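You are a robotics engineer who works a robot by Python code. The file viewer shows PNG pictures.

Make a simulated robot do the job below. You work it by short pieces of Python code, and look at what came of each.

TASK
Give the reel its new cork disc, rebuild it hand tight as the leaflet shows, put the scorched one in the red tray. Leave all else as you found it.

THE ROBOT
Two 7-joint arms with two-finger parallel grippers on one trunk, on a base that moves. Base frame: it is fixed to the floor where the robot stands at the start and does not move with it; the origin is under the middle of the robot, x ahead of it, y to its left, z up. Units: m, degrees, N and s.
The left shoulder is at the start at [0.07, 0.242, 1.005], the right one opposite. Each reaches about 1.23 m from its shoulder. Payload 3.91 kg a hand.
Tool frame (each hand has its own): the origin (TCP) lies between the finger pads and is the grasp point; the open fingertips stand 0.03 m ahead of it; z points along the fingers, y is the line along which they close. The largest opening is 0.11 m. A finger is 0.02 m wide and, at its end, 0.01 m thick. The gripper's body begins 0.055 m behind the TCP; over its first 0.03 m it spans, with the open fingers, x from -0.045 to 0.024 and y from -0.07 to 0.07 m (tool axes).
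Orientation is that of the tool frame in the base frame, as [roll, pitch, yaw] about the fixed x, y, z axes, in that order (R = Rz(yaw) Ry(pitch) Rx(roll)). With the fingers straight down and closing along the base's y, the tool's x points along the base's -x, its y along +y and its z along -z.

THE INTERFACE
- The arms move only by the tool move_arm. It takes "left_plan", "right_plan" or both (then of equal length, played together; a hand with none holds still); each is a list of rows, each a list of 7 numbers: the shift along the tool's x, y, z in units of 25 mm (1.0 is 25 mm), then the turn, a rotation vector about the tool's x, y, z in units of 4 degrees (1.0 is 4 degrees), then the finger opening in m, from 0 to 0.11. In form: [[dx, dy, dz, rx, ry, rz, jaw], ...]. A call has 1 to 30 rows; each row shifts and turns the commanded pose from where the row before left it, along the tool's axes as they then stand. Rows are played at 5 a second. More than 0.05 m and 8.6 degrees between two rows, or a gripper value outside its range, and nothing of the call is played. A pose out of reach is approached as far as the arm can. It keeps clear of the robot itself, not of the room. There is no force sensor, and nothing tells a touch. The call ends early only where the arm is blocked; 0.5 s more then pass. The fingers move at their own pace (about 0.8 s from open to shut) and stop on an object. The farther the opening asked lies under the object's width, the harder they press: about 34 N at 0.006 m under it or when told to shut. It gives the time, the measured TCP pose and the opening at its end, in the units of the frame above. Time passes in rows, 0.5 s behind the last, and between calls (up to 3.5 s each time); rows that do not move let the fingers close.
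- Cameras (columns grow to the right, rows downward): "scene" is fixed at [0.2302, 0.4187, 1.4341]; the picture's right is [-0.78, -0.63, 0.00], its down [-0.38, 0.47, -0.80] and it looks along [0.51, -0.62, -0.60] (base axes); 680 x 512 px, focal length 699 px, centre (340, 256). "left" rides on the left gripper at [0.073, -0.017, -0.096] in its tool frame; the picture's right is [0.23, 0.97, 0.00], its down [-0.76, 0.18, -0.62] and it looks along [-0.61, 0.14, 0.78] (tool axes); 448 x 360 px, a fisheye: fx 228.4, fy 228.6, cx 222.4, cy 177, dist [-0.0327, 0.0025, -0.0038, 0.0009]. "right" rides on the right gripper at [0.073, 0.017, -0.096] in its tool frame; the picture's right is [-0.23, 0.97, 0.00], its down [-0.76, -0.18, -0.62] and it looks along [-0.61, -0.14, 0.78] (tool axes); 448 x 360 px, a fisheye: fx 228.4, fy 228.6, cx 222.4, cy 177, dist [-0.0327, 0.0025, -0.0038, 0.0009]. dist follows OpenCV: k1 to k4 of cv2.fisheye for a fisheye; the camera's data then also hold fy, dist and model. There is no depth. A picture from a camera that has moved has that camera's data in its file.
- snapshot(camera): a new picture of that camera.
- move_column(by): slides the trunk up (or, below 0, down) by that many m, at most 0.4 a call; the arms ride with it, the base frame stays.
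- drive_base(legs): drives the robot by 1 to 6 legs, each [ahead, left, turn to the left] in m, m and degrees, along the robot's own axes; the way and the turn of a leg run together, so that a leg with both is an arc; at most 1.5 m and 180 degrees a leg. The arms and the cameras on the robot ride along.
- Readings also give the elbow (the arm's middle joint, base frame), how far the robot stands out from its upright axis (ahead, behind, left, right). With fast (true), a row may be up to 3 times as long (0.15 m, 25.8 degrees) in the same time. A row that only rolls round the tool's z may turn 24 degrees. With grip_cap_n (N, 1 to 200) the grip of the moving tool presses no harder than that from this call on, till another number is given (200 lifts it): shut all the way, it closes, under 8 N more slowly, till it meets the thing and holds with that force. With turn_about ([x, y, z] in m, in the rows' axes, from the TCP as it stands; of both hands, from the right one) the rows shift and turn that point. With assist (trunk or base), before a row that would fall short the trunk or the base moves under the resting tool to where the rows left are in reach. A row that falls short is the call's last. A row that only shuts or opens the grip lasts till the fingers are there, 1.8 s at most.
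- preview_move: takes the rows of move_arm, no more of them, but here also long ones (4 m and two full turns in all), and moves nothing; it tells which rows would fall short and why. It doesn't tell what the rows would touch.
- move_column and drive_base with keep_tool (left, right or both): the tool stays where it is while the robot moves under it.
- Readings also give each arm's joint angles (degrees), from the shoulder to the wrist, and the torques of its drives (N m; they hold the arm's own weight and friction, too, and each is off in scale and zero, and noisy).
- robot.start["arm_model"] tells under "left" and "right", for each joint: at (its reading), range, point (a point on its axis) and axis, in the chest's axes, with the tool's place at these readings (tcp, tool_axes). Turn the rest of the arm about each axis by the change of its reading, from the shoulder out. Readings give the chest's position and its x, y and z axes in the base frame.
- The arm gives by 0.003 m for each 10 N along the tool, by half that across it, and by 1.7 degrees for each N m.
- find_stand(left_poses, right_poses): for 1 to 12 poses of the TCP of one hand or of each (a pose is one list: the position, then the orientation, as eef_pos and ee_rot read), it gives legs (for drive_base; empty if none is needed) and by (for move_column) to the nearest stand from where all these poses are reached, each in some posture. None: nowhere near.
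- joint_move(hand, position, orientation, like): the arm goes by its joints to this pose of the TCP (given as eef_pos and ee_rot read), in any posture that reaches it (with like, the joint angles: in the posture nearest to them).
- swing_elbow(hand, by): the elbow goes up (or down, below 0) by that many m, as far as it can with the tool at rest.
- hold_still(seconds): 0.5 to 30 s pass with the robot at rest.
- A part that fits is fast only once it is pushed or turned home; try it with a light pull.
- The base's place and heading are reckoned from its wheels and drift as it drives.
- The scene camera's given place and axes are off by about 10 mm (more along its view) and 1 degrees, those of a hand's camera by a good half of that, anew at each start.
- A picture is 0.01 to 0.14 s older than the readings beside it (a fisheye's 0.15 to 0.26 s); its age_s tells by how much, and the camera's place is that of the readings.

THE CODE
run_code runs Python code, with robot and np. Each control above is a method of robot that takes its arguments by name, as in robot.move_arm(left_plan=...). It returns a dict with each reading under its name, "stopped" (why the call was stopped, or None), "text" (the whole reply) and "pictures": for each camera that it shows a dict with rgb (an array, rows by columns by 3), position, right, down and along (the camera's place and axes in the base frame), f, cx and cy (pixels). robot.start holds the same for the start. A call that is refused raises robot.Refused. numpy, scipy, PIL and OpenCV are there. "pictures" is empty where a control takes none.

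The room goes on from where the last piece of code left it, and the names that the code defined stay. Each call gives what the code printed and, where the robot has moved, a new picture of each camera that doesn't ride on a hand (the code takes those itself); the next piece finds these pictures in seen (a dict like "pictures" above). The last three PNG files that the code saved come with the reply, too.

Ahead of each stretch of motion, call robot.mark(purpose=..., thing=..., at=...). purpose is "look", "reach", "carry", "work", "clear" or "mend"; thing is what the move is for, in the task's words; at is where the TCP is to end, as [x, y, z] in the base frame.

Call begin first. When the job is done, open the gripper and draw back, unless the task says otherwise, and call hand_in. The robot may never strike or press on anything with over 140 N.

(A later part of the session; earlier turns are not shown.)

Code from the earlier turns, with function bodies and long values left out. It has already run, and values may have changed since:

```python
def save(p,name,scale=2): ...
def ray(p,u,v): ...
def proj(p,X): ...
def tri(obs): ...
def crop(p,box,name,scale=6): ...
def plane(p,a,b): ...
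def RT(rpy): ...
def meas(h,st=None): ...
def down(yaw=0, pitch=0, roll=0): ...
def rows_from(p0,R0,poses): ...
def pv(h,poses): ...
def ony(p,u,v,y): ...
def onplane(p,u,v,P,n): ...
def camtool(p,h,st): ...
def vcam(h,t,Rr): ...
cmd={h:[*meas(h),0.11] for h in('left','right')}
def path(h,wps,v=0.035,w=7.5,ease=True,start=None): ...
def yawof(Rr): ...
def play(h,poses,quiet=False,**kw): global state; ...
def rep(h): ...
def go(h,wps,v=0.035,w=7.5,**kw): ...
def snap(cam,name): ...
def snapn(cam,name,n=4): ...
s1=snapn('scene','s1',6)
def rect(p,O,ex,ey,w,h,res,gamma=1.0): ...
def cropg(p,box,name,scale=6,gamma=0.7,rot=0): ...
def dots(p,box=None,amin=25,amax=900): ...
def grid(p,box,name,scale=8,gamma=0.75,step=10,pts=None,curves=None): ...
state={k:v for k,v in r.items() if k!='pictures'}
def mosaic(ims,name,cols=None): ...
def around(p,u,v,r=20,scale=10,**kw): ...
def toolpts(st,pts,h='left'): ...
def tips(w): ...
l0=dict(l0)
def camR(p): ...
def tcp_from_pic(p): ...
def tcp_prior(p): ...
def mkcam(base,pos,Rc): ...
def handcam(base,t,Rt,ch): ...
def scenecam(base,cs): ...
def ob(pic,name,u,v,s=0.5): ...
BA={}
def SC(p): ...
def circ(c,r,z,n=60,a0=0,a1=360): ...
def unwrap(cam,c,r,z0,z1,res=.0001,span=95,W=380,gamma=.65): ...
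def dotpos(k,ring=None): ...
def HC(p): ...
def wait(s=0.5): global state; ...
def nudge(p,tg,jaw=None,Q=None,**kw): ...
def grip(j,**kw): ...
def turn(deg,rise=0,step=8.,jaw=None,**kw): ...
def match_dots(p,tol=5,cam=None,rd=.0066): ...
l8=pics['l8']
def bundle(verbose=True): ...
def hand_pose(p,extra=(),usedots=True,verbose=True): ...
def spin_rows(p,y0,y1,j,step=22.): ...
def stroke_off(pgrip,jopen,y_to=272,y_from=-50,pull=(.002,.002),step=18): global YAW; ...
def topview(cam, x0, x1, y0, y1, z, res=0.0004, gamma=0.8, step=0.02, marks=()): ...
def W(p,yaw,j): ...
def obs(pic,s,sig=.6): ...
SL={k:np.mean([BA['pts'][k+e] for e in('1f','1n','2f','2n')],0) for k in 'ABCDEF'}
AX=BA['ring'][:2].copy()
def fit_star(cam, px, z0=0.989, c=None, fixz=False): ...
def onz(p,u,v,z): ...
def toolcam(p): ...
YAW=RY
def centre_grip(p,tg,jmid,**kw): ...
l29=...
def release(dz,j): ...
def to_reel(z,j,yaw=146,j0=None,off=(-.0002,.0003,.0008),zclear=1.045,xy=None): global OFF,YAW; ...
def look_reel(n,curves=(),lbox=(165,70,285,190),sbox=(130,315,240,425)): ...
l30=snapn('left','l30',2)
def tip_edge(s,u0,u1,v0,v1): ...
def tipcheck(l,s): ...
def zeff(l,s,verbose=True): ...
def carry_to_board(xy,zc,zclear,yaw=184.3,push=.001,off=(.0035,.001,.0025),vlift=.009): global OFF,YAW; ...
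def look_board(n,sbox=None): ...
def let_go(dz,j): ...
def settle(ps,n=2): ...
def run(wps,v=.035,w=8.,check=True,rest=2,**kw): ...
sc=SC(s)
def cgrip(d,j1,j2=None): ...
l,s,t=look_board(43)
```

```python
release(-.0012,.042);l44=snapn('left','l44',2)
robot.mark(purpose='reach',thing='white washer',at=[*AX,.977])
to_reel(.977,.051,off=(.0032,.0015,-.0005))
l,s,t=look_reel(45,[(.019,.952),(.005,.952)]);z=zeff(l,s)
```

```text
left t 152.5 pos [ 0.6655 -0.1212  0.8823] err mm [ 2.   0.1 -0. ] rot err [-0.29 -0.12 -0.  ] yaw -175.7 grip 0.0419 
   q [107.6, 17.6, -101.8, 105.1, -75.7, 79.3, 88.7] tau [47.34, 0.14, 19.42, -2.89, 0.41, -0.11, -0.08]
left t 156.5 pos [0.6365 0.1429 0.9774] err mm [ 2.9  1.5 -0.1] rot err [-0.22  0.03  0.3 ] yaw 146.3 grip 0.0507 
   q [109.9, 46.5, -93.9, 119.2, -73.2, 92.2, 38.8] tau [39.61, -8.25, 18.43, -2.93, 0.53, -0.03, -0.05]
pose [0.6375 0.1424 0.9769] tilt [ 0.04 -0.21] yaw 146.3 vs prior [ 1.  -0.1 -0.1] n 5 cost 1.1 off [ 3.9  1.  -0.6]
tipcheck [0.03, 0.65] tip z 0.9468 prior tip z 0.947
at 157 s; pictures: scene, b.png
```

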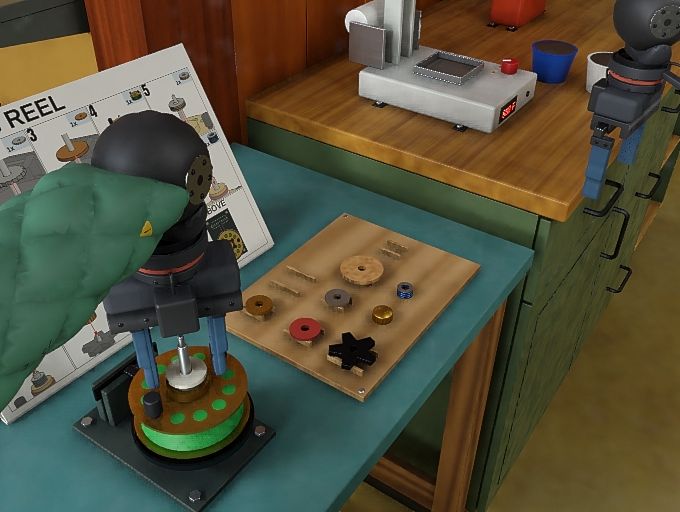

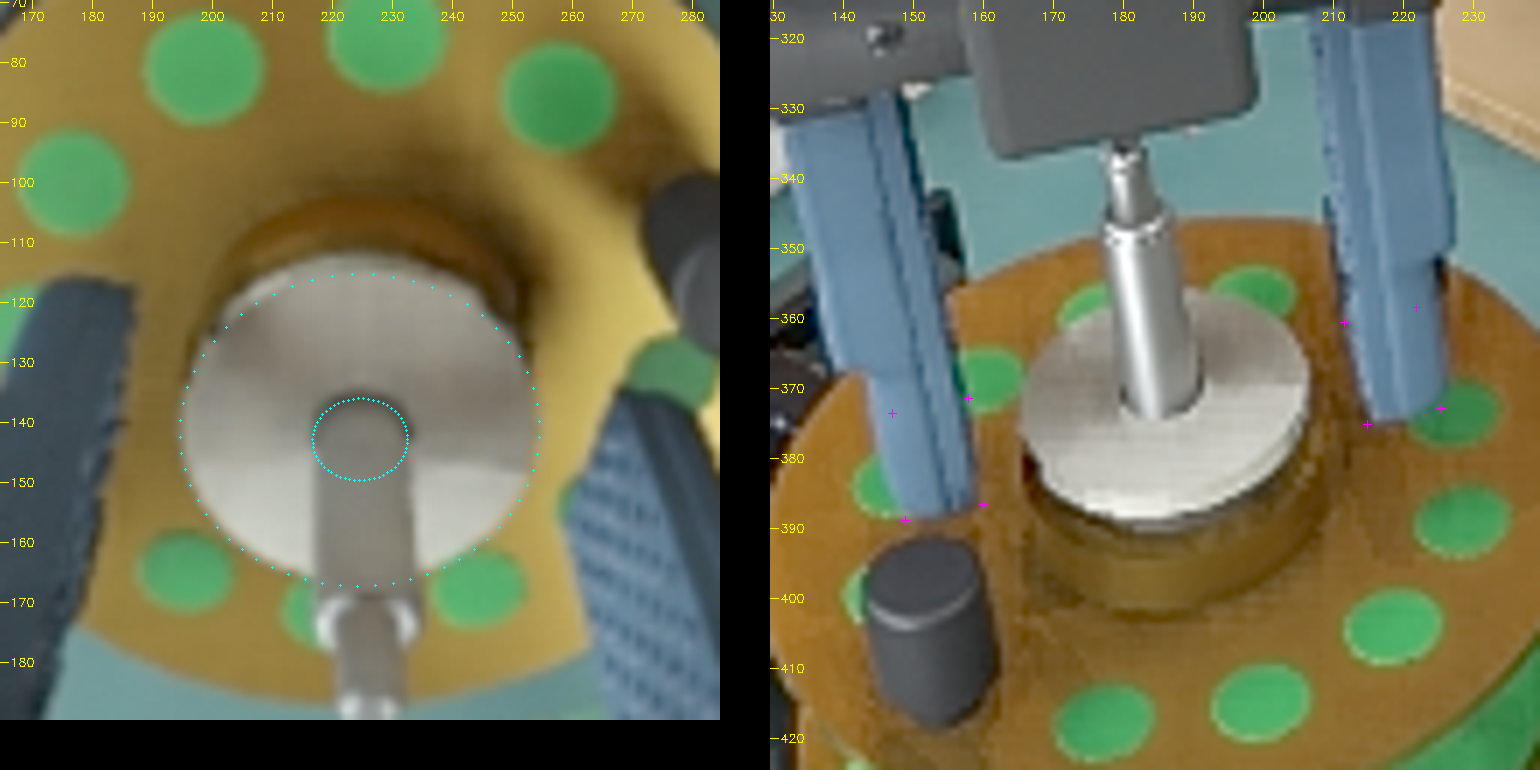

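```python
hand_pose(l30,usedots=False,verbose=False);hand_pose(l29,usedots=False,verbose=False)
Fp=np.array([onz(HC(l29),u/3-.33,v/3-.33,.8548) for u,v in[(1055,177),(1005,317),(1130,218),(1078,348)]]);print(Fp.round(4),Fp.mean(0), 'cork',onz(HC(l29),764/3-.33,114/3-.33,.8609))
cgrip([-.0006,.0004,0],.046,.045)
l,s,t=look_reel(46,[(.019,.952),(.005,.952)]);z=zeff(l,s)
if .034<state['left_grip_width']<.0375:
    robot.mark(purpose='carry',thing='white washer',at=[*SL['F'][:2],.884])
    carry_to_board(SL['F'][:2]+[0,.0005],.8548+t[2]-.948,1.04,off=(.003,.0007,.0003))
    l,s,t=look_board(47);print(state['left_elbow'])
```

```text
[[ 0.6928 -0.2462  0.8548]
 [ 0.6599 -0.2501  0.8548]
 [ 0.695  -0.2684  0.8548]
 [ 0.6616 -0.272   0.8548]] [ 0.67734811 -0.25918102  0.8548    ] cork [ 0.67828974 -0.18670654  0.8609    ]
left t 158.2 pos [0.6353 0.1428 0.9779] err mm [2.3 1.  0.4] rot err [-0.22  0.03 -0.1 ] yaw 145.9 grip 0.0356 
   q [109.9, 46.6, -93.9, 119.3, -73.2, 92.3, 38.4] tau [38.45, -7.43, 18.24, -2.94, 0.77, 0.13, -0.09]
pose [0.6366 0.1426 0.9776] tilt [ 0.03 -0.17] yaw 145.9 vs prior [ 0.8 -0.3 -0.2] n 4 cost 0.7 off [3.6 0.8 0.1]
tipcheck [0.55, 0.96] tip z 0.947 prior tip z 0.9478
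left t 163.5 pos [ 0.6775 -0.2573  0.8849] err mm [3.6 2.8 1.8] rot err [-0.29 -0.12 -0.3 ] yaw -176.0 grip 0.0356 
   q [107.1, 3.2, -101.0, 91.3, -73.4, 79.5, 89.1] tau [47.24, 1.99, 18.32, -3.58, 0.45, -0.04, -0.13]
pose [ 0.6776 -0.2578  0.8844] tilt [ 0.17 -0.31] yaw -176.0 vs prior [0. 0. 0.] n 0 cost 0.0 off [3.7 2.2 1.3]
[0.5909, 0.2372, 1.1565]
at 164 s; pictures: scene, b.png, a.png
```

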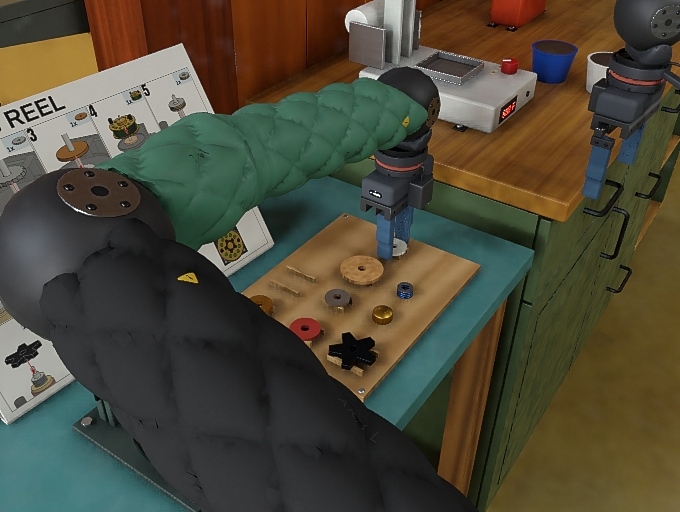

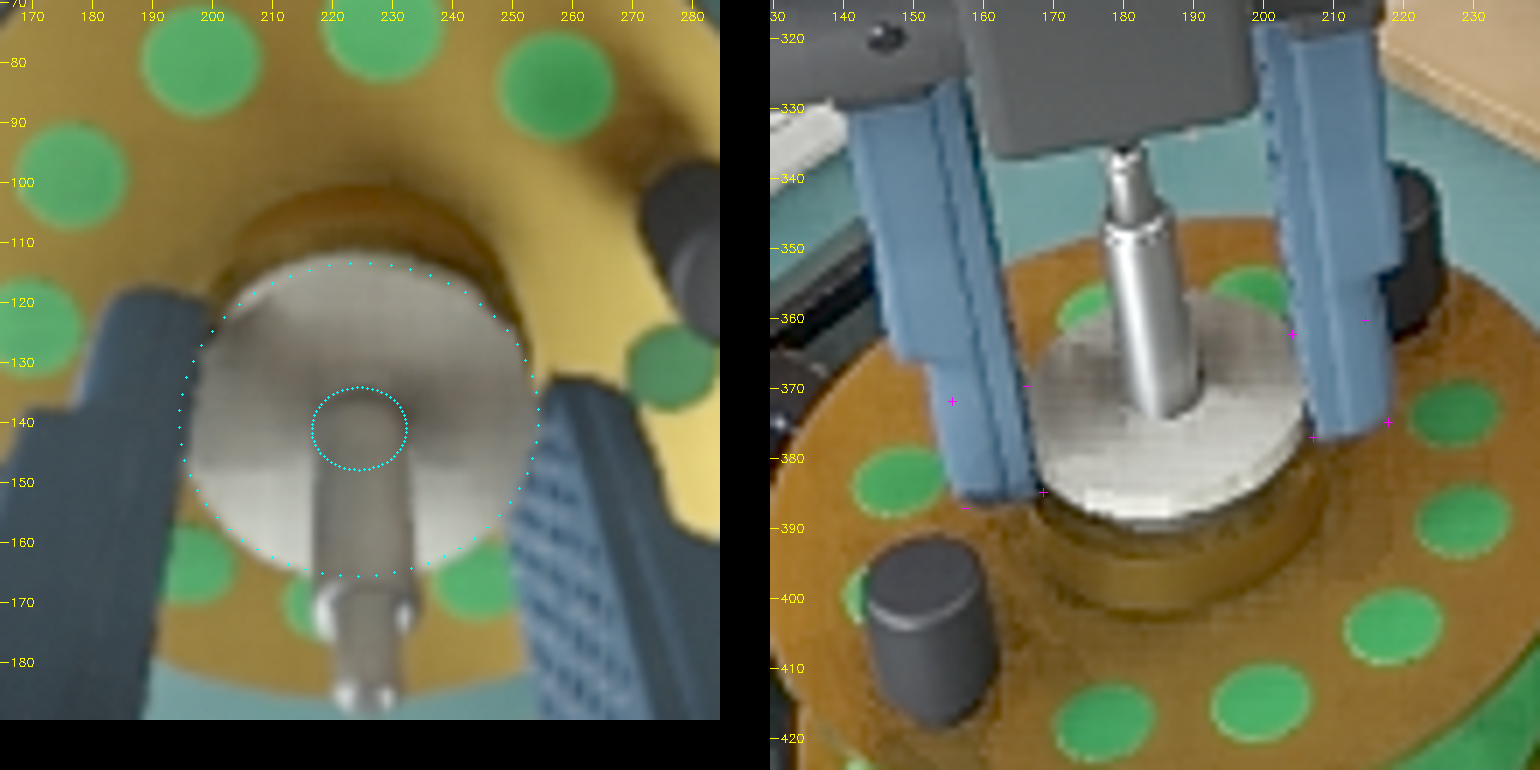

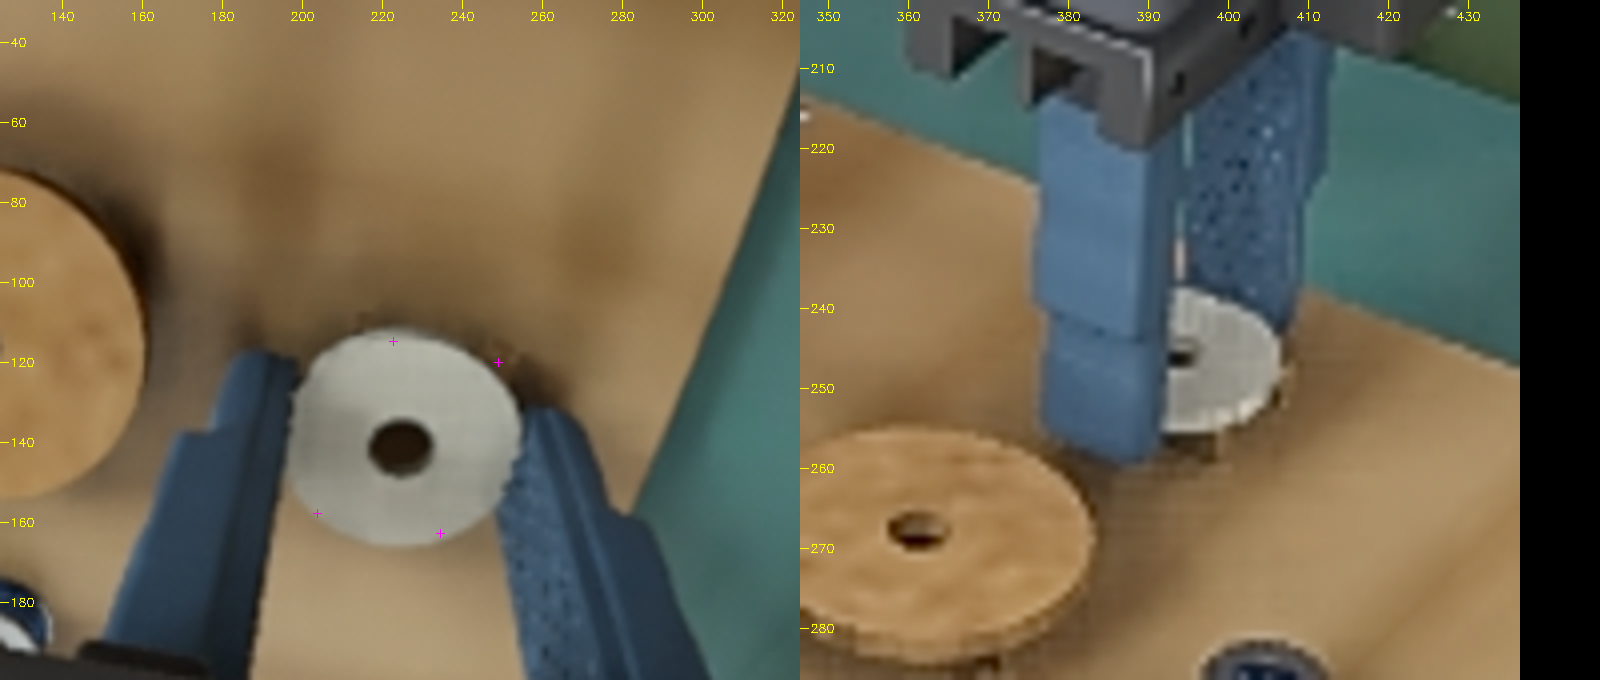

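```python
release(-.0003,.047);l48=snapn('left','l48',2)
robot.mark(purpose='reach',thing='thrust bearing',at=[*AX,.974])
to_reel(.974,.05,off=(.0034,.0012,-.0004))
l,s,t=look_reel(49,[(.015,.948),(.005,.948),(.0203,.941)]);z=zeff(l,s)
mosaic([unwrap(SC(s),AX,r,.925,.96,res=.00005) for r in(.0145,.0155,.0203)],'c.png')
```

```text
left t 164.6 pos [ 0.6783 -0.2582  0.884 ] err mm [4.4 1.9 1.2] rot err [-0.2  -0.02  0.1 ] yaw -175.6 grip 0.0466 
   q [107.0, 3.1, -101.0, 91.2, -73.3, 79.6, 89.3] tau [48.94, 3.15, 19.62, -3.33, 0.4, -0.16, -0.05]
left t 169.5 pos [0.6348 0.1426 0.974 ] err mm [ 1.4  0.9 -0.4] rot err [ 0.11 -0.19 -0.1 ] yaw 145.9 grip 0.0493 
   q [109.8, 46.6, -94.0, 119.5, -73.6, 92.2, 38.6] tau [38.65, -8.0, 18.48, -3.52, 0.48, -0.09, -0.13]
pose [0.6354 0.1428 0.9747] tilt [0.22 0.05] yaw 146.0 vs prior [0.2 0.  1.2] n 6 cost 2.1 off [2.  1.1 0.3]
tipcheck [-0.7, 0.55] tip z 0.9451 prior tip z 0.9435
at 170 s; pictures: scene, b.png, c.png
```

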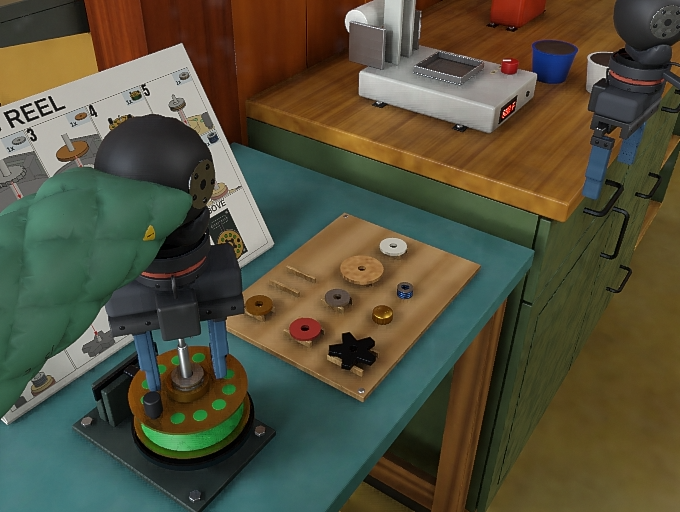

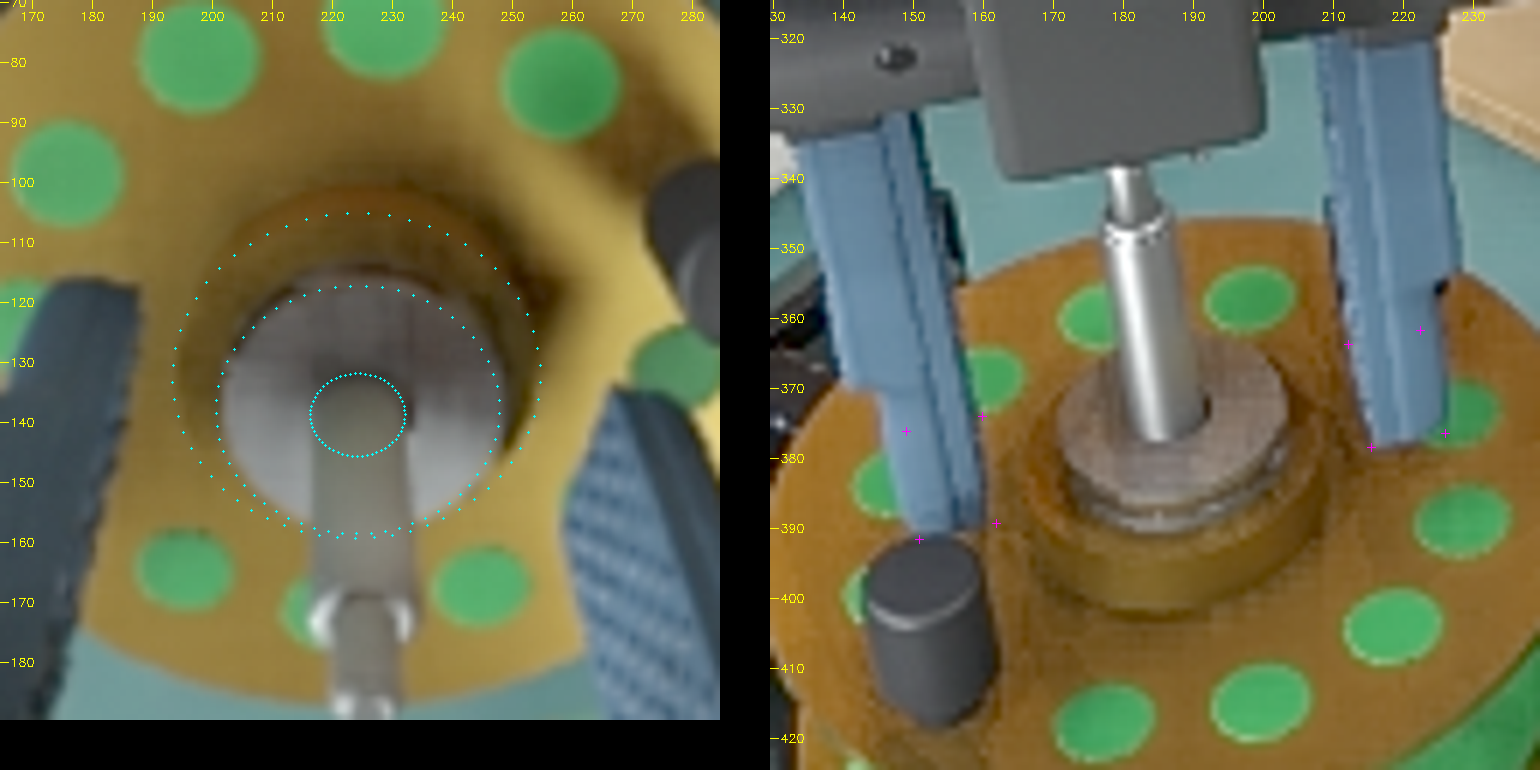

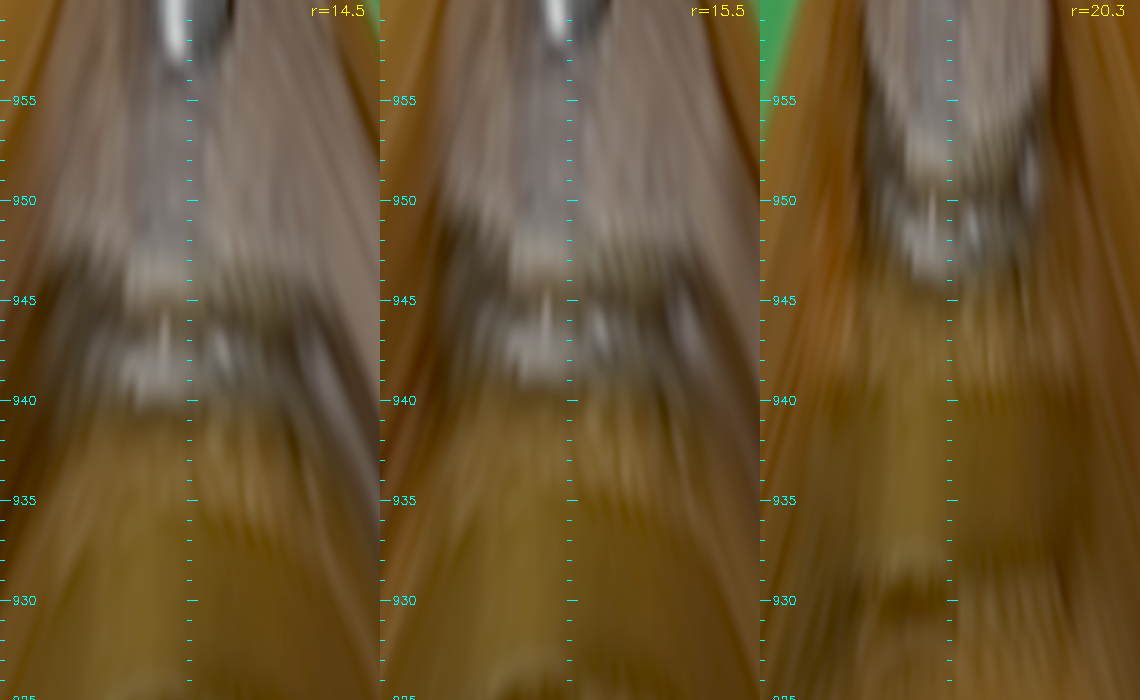

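```python
cgrip([.0013,.0001,-.0014],.046,.044)
l,s,t=look_reel(50,[(.015,.9477),(.005,.9477),(.0203,.9407)]);z=zeff(l,s)
BRG=np.array([.612,-.243])
if .026<state['left_grip_width']<.031:
    robot.mark(purpose='carry',thing='thrust bearing',at=[*BRG,.879])
    carry_to_board(BRG,.8468+t[2]-.9407,1.04,off=(.003,.0015,.0008))
    l,s,t=look_board(51);print(state['left_elbow'])
```

```text
left t 170.6 pos [0.637  0.143  0.9745] err mm [2.3 1.2 1.5] rot err [ 0.17 -0.11 -0.1 ] yaw 145.9 grip 0.0267 
   q [109.8, 46.5, -94.1, 119.2, -73.5, 92.4, 38.5] tau [38.56, -7.64, 17.87, -3.32, 0.43, 0.01, -0.09]
pose [0.6371 0.1424 0.9741] tilt [0.09 0.12] yaw 145.9 vs prior [ 0.2 -0.9 -0.1] n 5 cost 0.8 off [2.4 0.6 1.1]
tipcheck [0.87, 0.66] tip z 0.9434 prior tip z 0.9442
left t 175.9 pos [ 0.611  -0.2425  0.8804] err mm [2. 2. 2.] rot err [ 0.01 -0.2  -0.1 ] yaw -175.8 grip 0.0266 
   q [108.6, 5.1, -101.0, 100.8, -73.7, 77.6, 96.4] tau [44.01, 2.75, 18.06, -3.13, 0.45, -0.18, -0.12]
pose [ 0.6118 -0.2424  0.8805] tilt [ 0.21 -0.01] yaw -175.7 vs prior [0. 0. 0.] n 0 cost 0.0 off [2.8 2.1 2.1]
[0.5852, 0.2553, 1.1714]
at 176 s; pictures: scene, b.png, a.png
```

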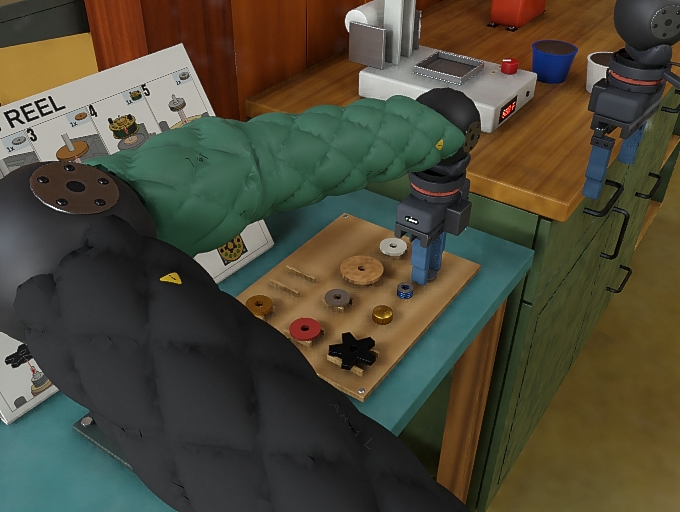

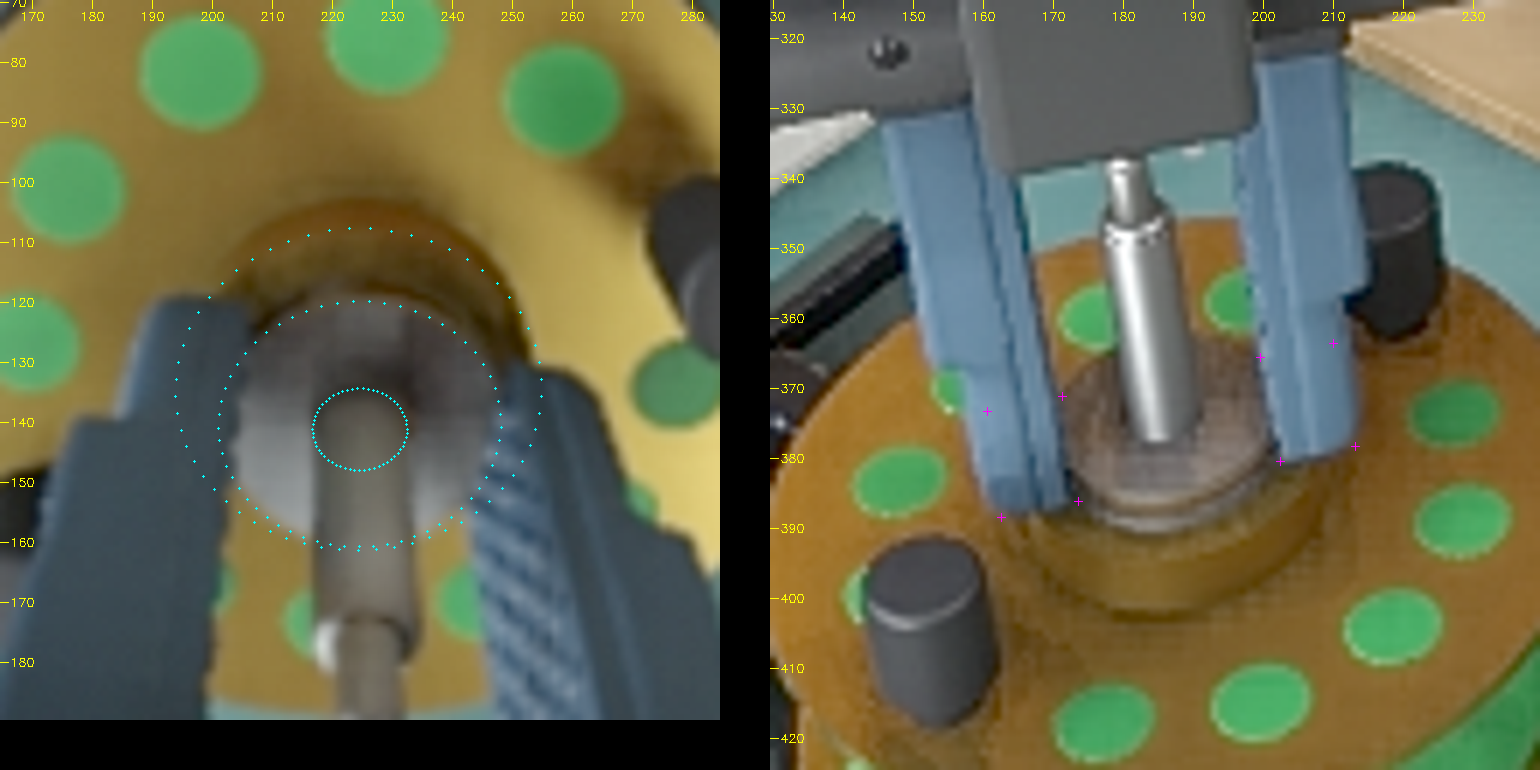

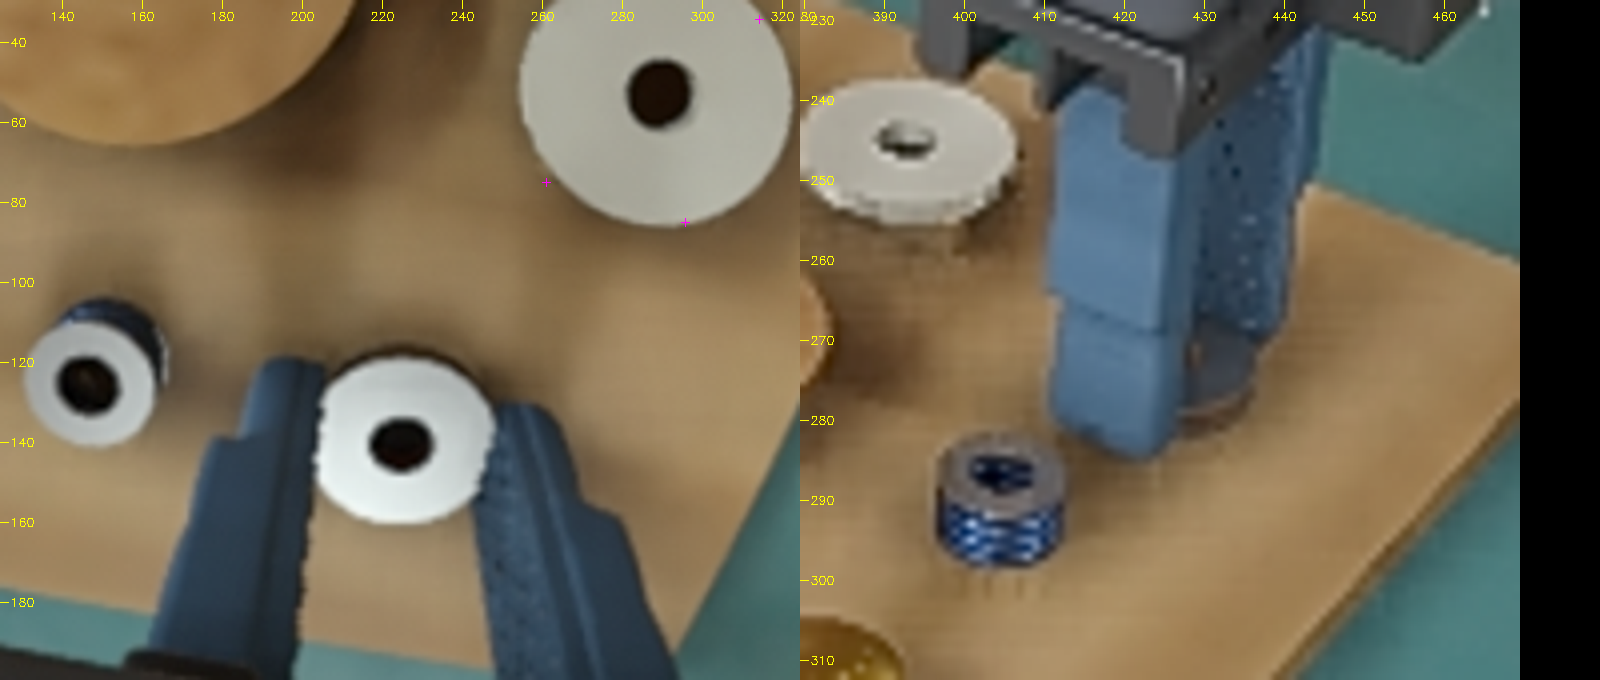

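```python
release(-.0008,.04);l52=snapn('left','l52',2)
robot.mark(purpose='reach',thing='spool',at=[*AX,.9635])
to_reel(.9635,.054,off=(.0024,.001,.0002))
l,s,t=look_reel(53,[(.005,.9407),(.0203,.9407)]);z=zeff(l,s)
mosaic([unwrap(SC(s),AX,r,.86,.94,res=.0001) for r in(.053,.055,.058)],'c.png')
print('table z', [ (lambda o,d,P:(o+d*((P[:2]-o[:2])@d[:2])/(d[:2]@d[:2]))[2].round(4))(*ray(SC(s1),u,v),BA['pts'][k]) for k,u,v in[('cNL',363,402),('cFL',209.5,322)]])
print('tray',tri([(HC(l8),56/3,397/3),(HC(l0),1288/3,470/3)]),onz(HC(l8),56/3,397/3,.8385),onz(HC(l8),2/3,262/3,.8385),onz(HC(l0),1288/3,470/3,.8385),onz(HC(l0),1338/3,362/3,.8385))
```

```text
left t 176.8 pos [ 0.6114 -0.2425  0.8772] err mm [ 2.4  2.  -0.4] rot err [ 0.01 -0.1  -0.1 ] yaw -175.8 grip 0.04 
   q [108.4, 5.0, -101.1, 100.7, -73.8, 77.6, 96.4] tau [45.64, 3.37, 18.46, -3.27, 0.28, -0.04, -0.03]
left t 181.7 pos [0.6356 0.1421 0.9636] err mm [1.2 0.2 0.3] rot err [-0.06 -0.08  0.3 ] yaw 146.3 grip 0.0538 
   q [108.8, 46.6, -94.1, 119.7, -74.5, 91.6, 39.1] tau [39.65, -7.82, 18.64, -3.28, 0.45, -0.02, -0.08]
pose [0.6368 0.1419 0.9632] tilt [ 0.12 -0.11] yaw 146.3 vs prior [ 1.2  0.  -0.4] n 5 cost 2.1 off [ 2.4 -0.  -0.1]
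tipcheck [-0.56, -0.12] tip z 0.9339 prior tip z 0.9335
table z [np.float64(0.84), np.float64(0.839)]
tray (array([0.6943, 0.24  , 1.0333]), [0.0139, 0.0139]) [0.6412828 0.5346311 0.8385   ] [0.74317524 0.53793017 0.8385    ] [0.74215522 0.54502734 0.8385    ] [0.6456171  0.53676059 0.8385    ]
at 182 s; pictures: scene, b.png, c.png
```

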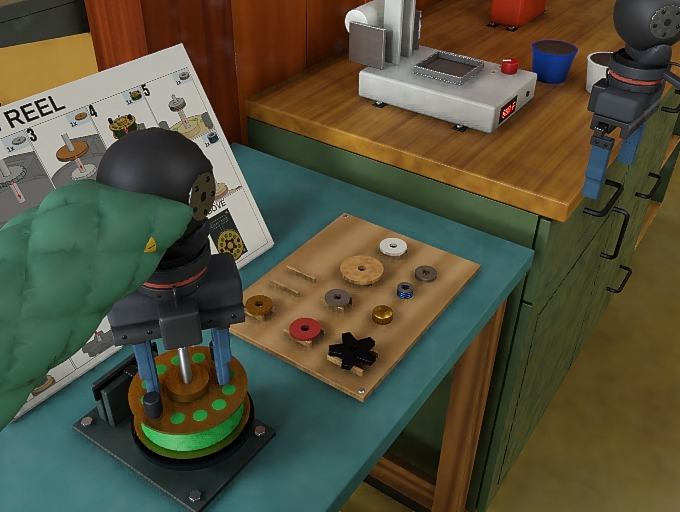

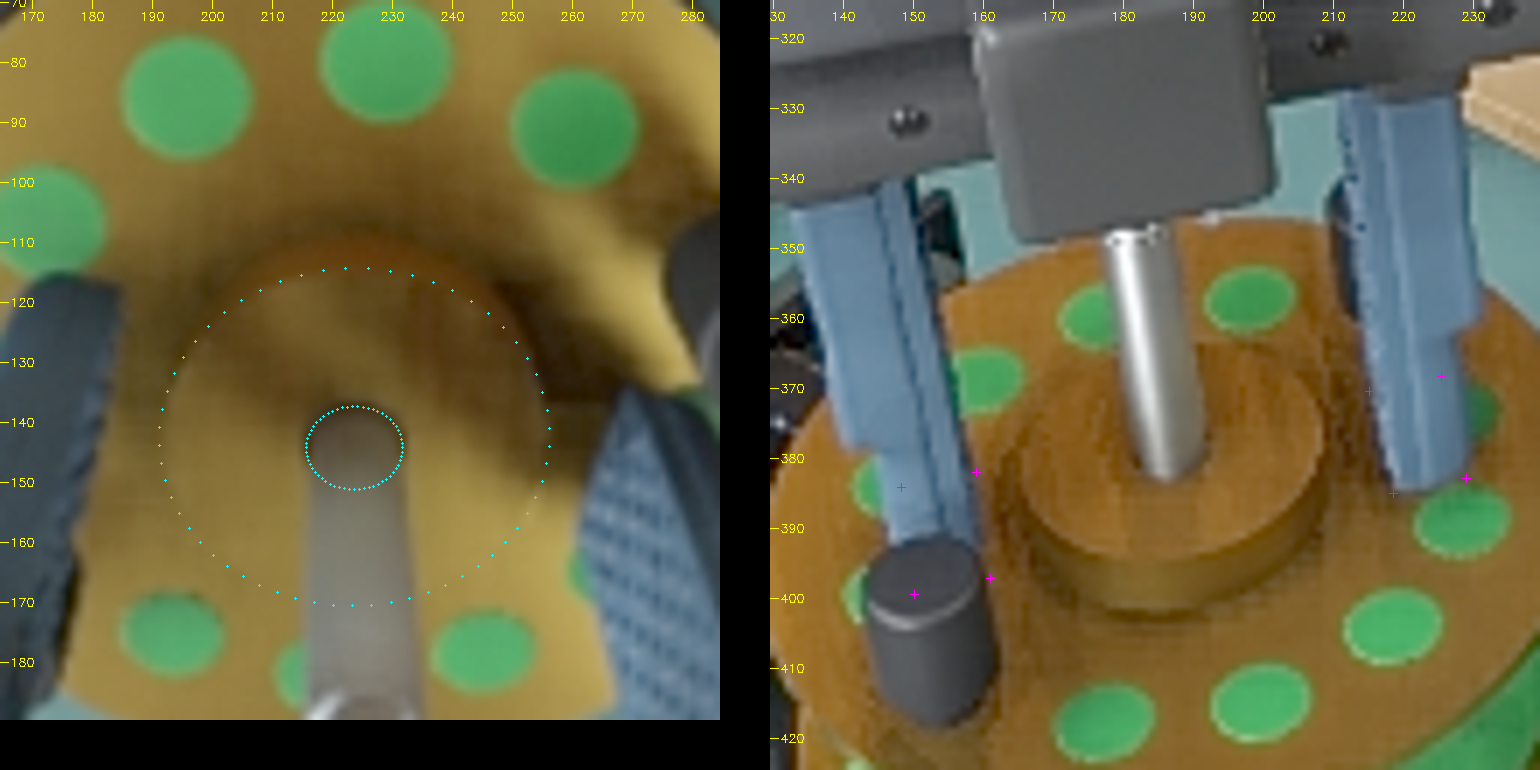

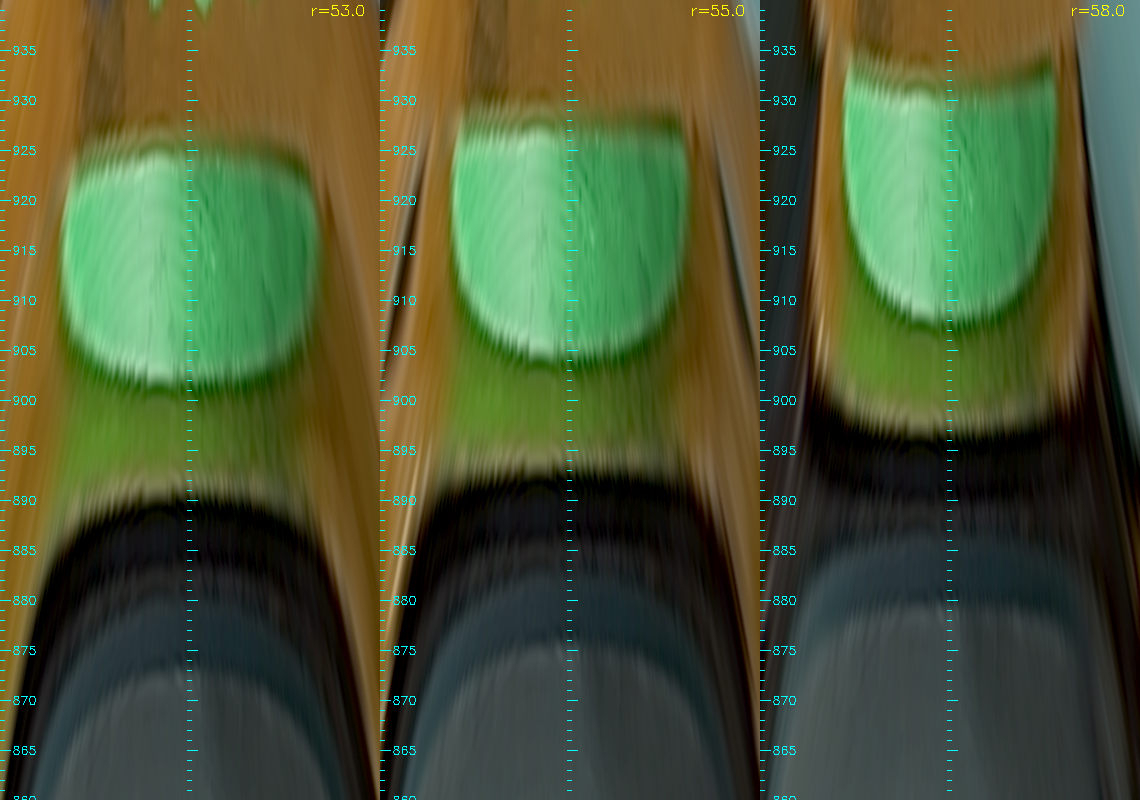

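```python
cgrip([0,.0009,-.0003],.05,.048)
l,s,t=look_reel(54,[(.005,.9407),(.0203,.9407)])
SPO=np.array([.655,.335]);zc=.8393+t[2]-.893
if .036<state['left_grip_width']<.041:
    robot.mark(purpose='carry',thing='spool',at=[*SPO,zc])
    c=cmd['left'][0];OFF=np.array([.002,.001,0])
    run([(np.r_[c[:2],1.085],down(146),0.),W([.642,.20,1.09],155,0.),W([.652,.31,1.03],170,0.),W([*SPO,zc+.04],175,0.),W([*SPO,zc+.004],175,0.)],v=[.011,.025,.03,.025,.012]);YAW=175
    l55=snapn('left','l55',3);s55=snapn('scene','s55',5);hand_pose(l55,usedots=False)
    cropg(l55,(0,0,448,260),'a.png',3,0.8)
    grid(s55,(110,325,265,480),'b.png',8,.6);
```

```text
left t 183.0 pos [0.6364 0.1427 0.9629] err mm [ 2.  -0.1 -0.1] rot err [-0.03  0.14  0.4 ] yaw 146.4 grip 0.0382 
   q [108.8, 46.6, -94.2, 119.6, -74.3, 91.8, 39.0] tau [38.62, -7.03, 18.48, -3.06, 0.23, -0.28, -0.04]
pose [0.637  0.1429 0.9631] tilt [-0.12 -0.03] yaw 146.1 vs prior [ 0.3 -0.2 -0.3] n 4 cost 0.4 off [2.6 0.1 0.1]
left t 188.5 pos [0.6575 0.3372 0.9148] err mm [4.5 3.2 1.4] rot err [ 0.11  0.09 -0.2 ] yaw 174.8 grip 0.0376 
   q [108.3, 64.6, -99.5, 118.4, -79.9, 92.4, 48.2] tau [34.97, -11.29, 20.2, -1.51, 0.39, -0.07, -0.06]
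pose [0.6569 0.3371 0.9148] tilt [-0.08  0.03] yaw 174.8 vs prior [0. 0. 0.] n 0 cost 0.0 off [3.9 3.1 1.3]
at 189 s; pictures: scene, a.png, b.png
```

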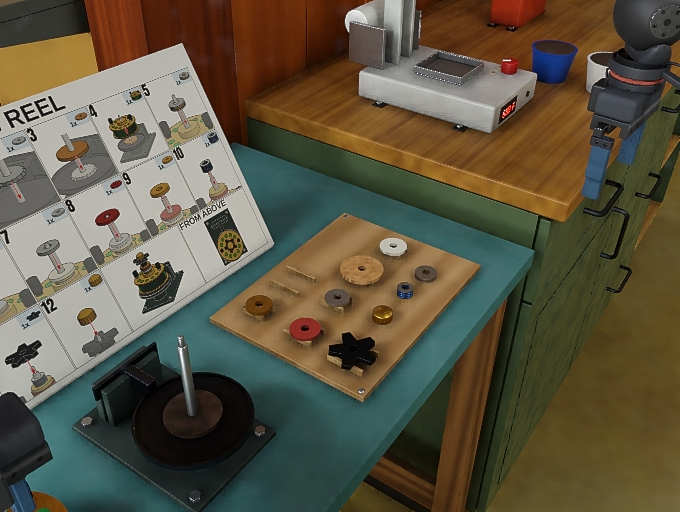

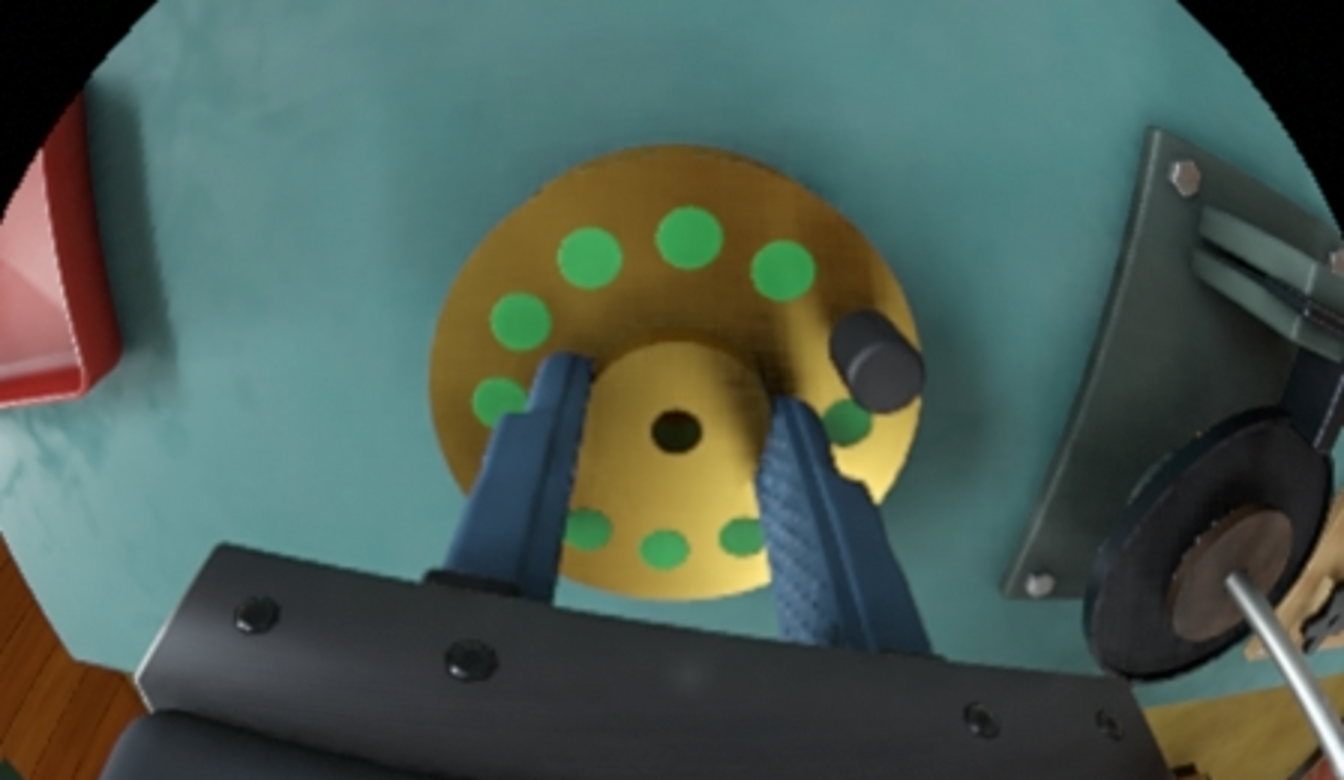

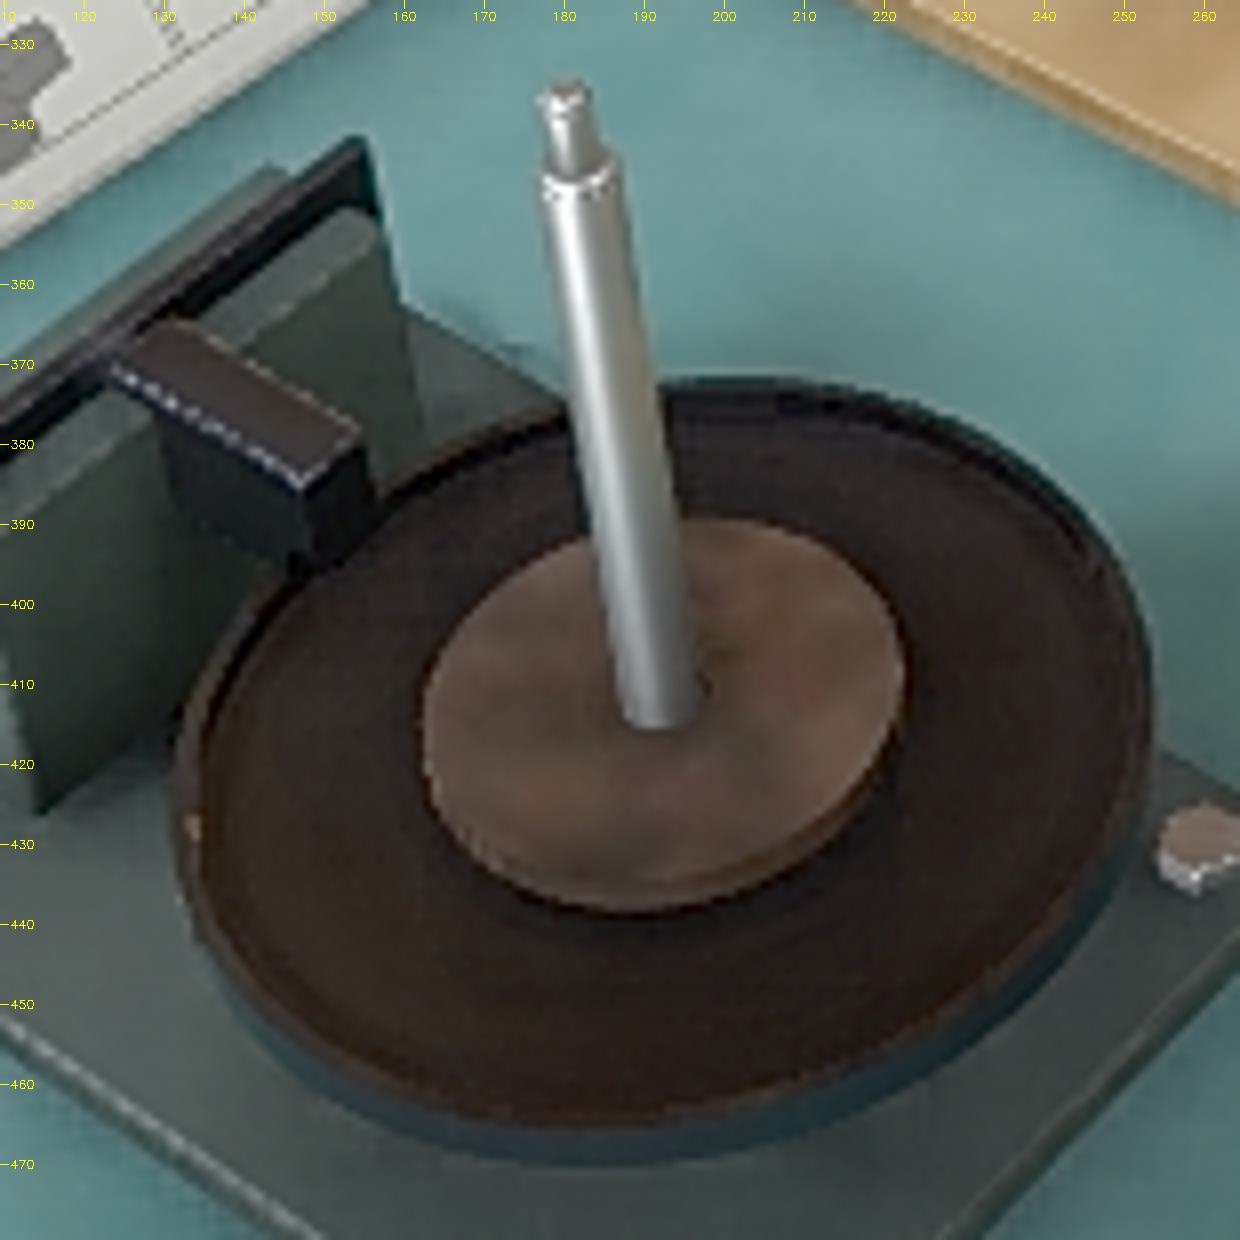

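```python
c=cmd['left'][0]+[0,0,-.0068]
play('left',[(c+[0,0,.003],down(YAW),0.),(c,down(YAW),0.),(c,down(YAW),0.)])
l56=snapn('left','l56',3);hand_pose(l56,usedots=False)
sc=SC(s55)
mosaic([unwrap(sc,AX,r,.865,.905,res=.00005,gamma=.45) for r in(.0297,.055,.058)],'c.png')
mosaic([grid(s55,(125,365,260,475),None,7,.5,curves=[proj(sc,circ(AX,r,z)) for r,z in[(.0297,.8925),(.005,.8925),(.058,.8855)]]),grid(l55,(350,120,448,240),None,7,.5,curves=[proj(HC(l55),circ(AX,r,z)) for r,z in[(.0297,.8925),(.058,.8855)]])],'b.png')
hc=HC(l55)
print([onz(hc,u/3,v/3,.8393).round(3) for u,v in[(120,355),(84,95)]])
for z in(.86,.865,.87,.875): print(z,[onz(hc,u/3,v/3,z).round(3) for u,v in[(84,393),(45,150),(2,407)]])
```

```text
left t 189.7 pos [0.6562 0.3357 0.9066] err mm [ 3.2  1.7 -0. ] rot err [ 0.  -0.   0.1] yaw 175.1 grip 0.0367 
   q [107.7, 64.7, -99.6, 118.6, -80.5, 91.9, 48.6] tau [32.92, -10.75, 18.4, -1.72, 0.16, -0.22, -0.1]
pose [0.656  0.3363 0.9075] tilt [-0.02 -0.06] yaw 175.2 vs prior [0. 0. 0.] n 0 cost 0.0 off [3.  2.3 0.9]
[array([0.643, 0.53 , 0.839]), array([0.739, 0.534, 0.839])]
0.86 [array([0.639, 0.532, 0.86 ]), array([0.724, 0.533, 0.86 ]), array([0.633, 0.591, 0.86 ])]
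0.865 [array([0.642, 0.527, 0.865]), array([0.724, 0.527, 0.865]), array([0.636, 0.584, 0.865])]
0.87 [array([0.645, 0.521, 0.87 ]), array([0.724, 0.521, 0.87 ]), array([0.639, 0.576, 0.87 ])]
0.875 [array([0.647, 0.515, 0.875]), array([0.725, 0.515, 0.875]), array([0.642, 0.568, 0.875])]
at 190 s; pictures: scene, c.png, b.png
```

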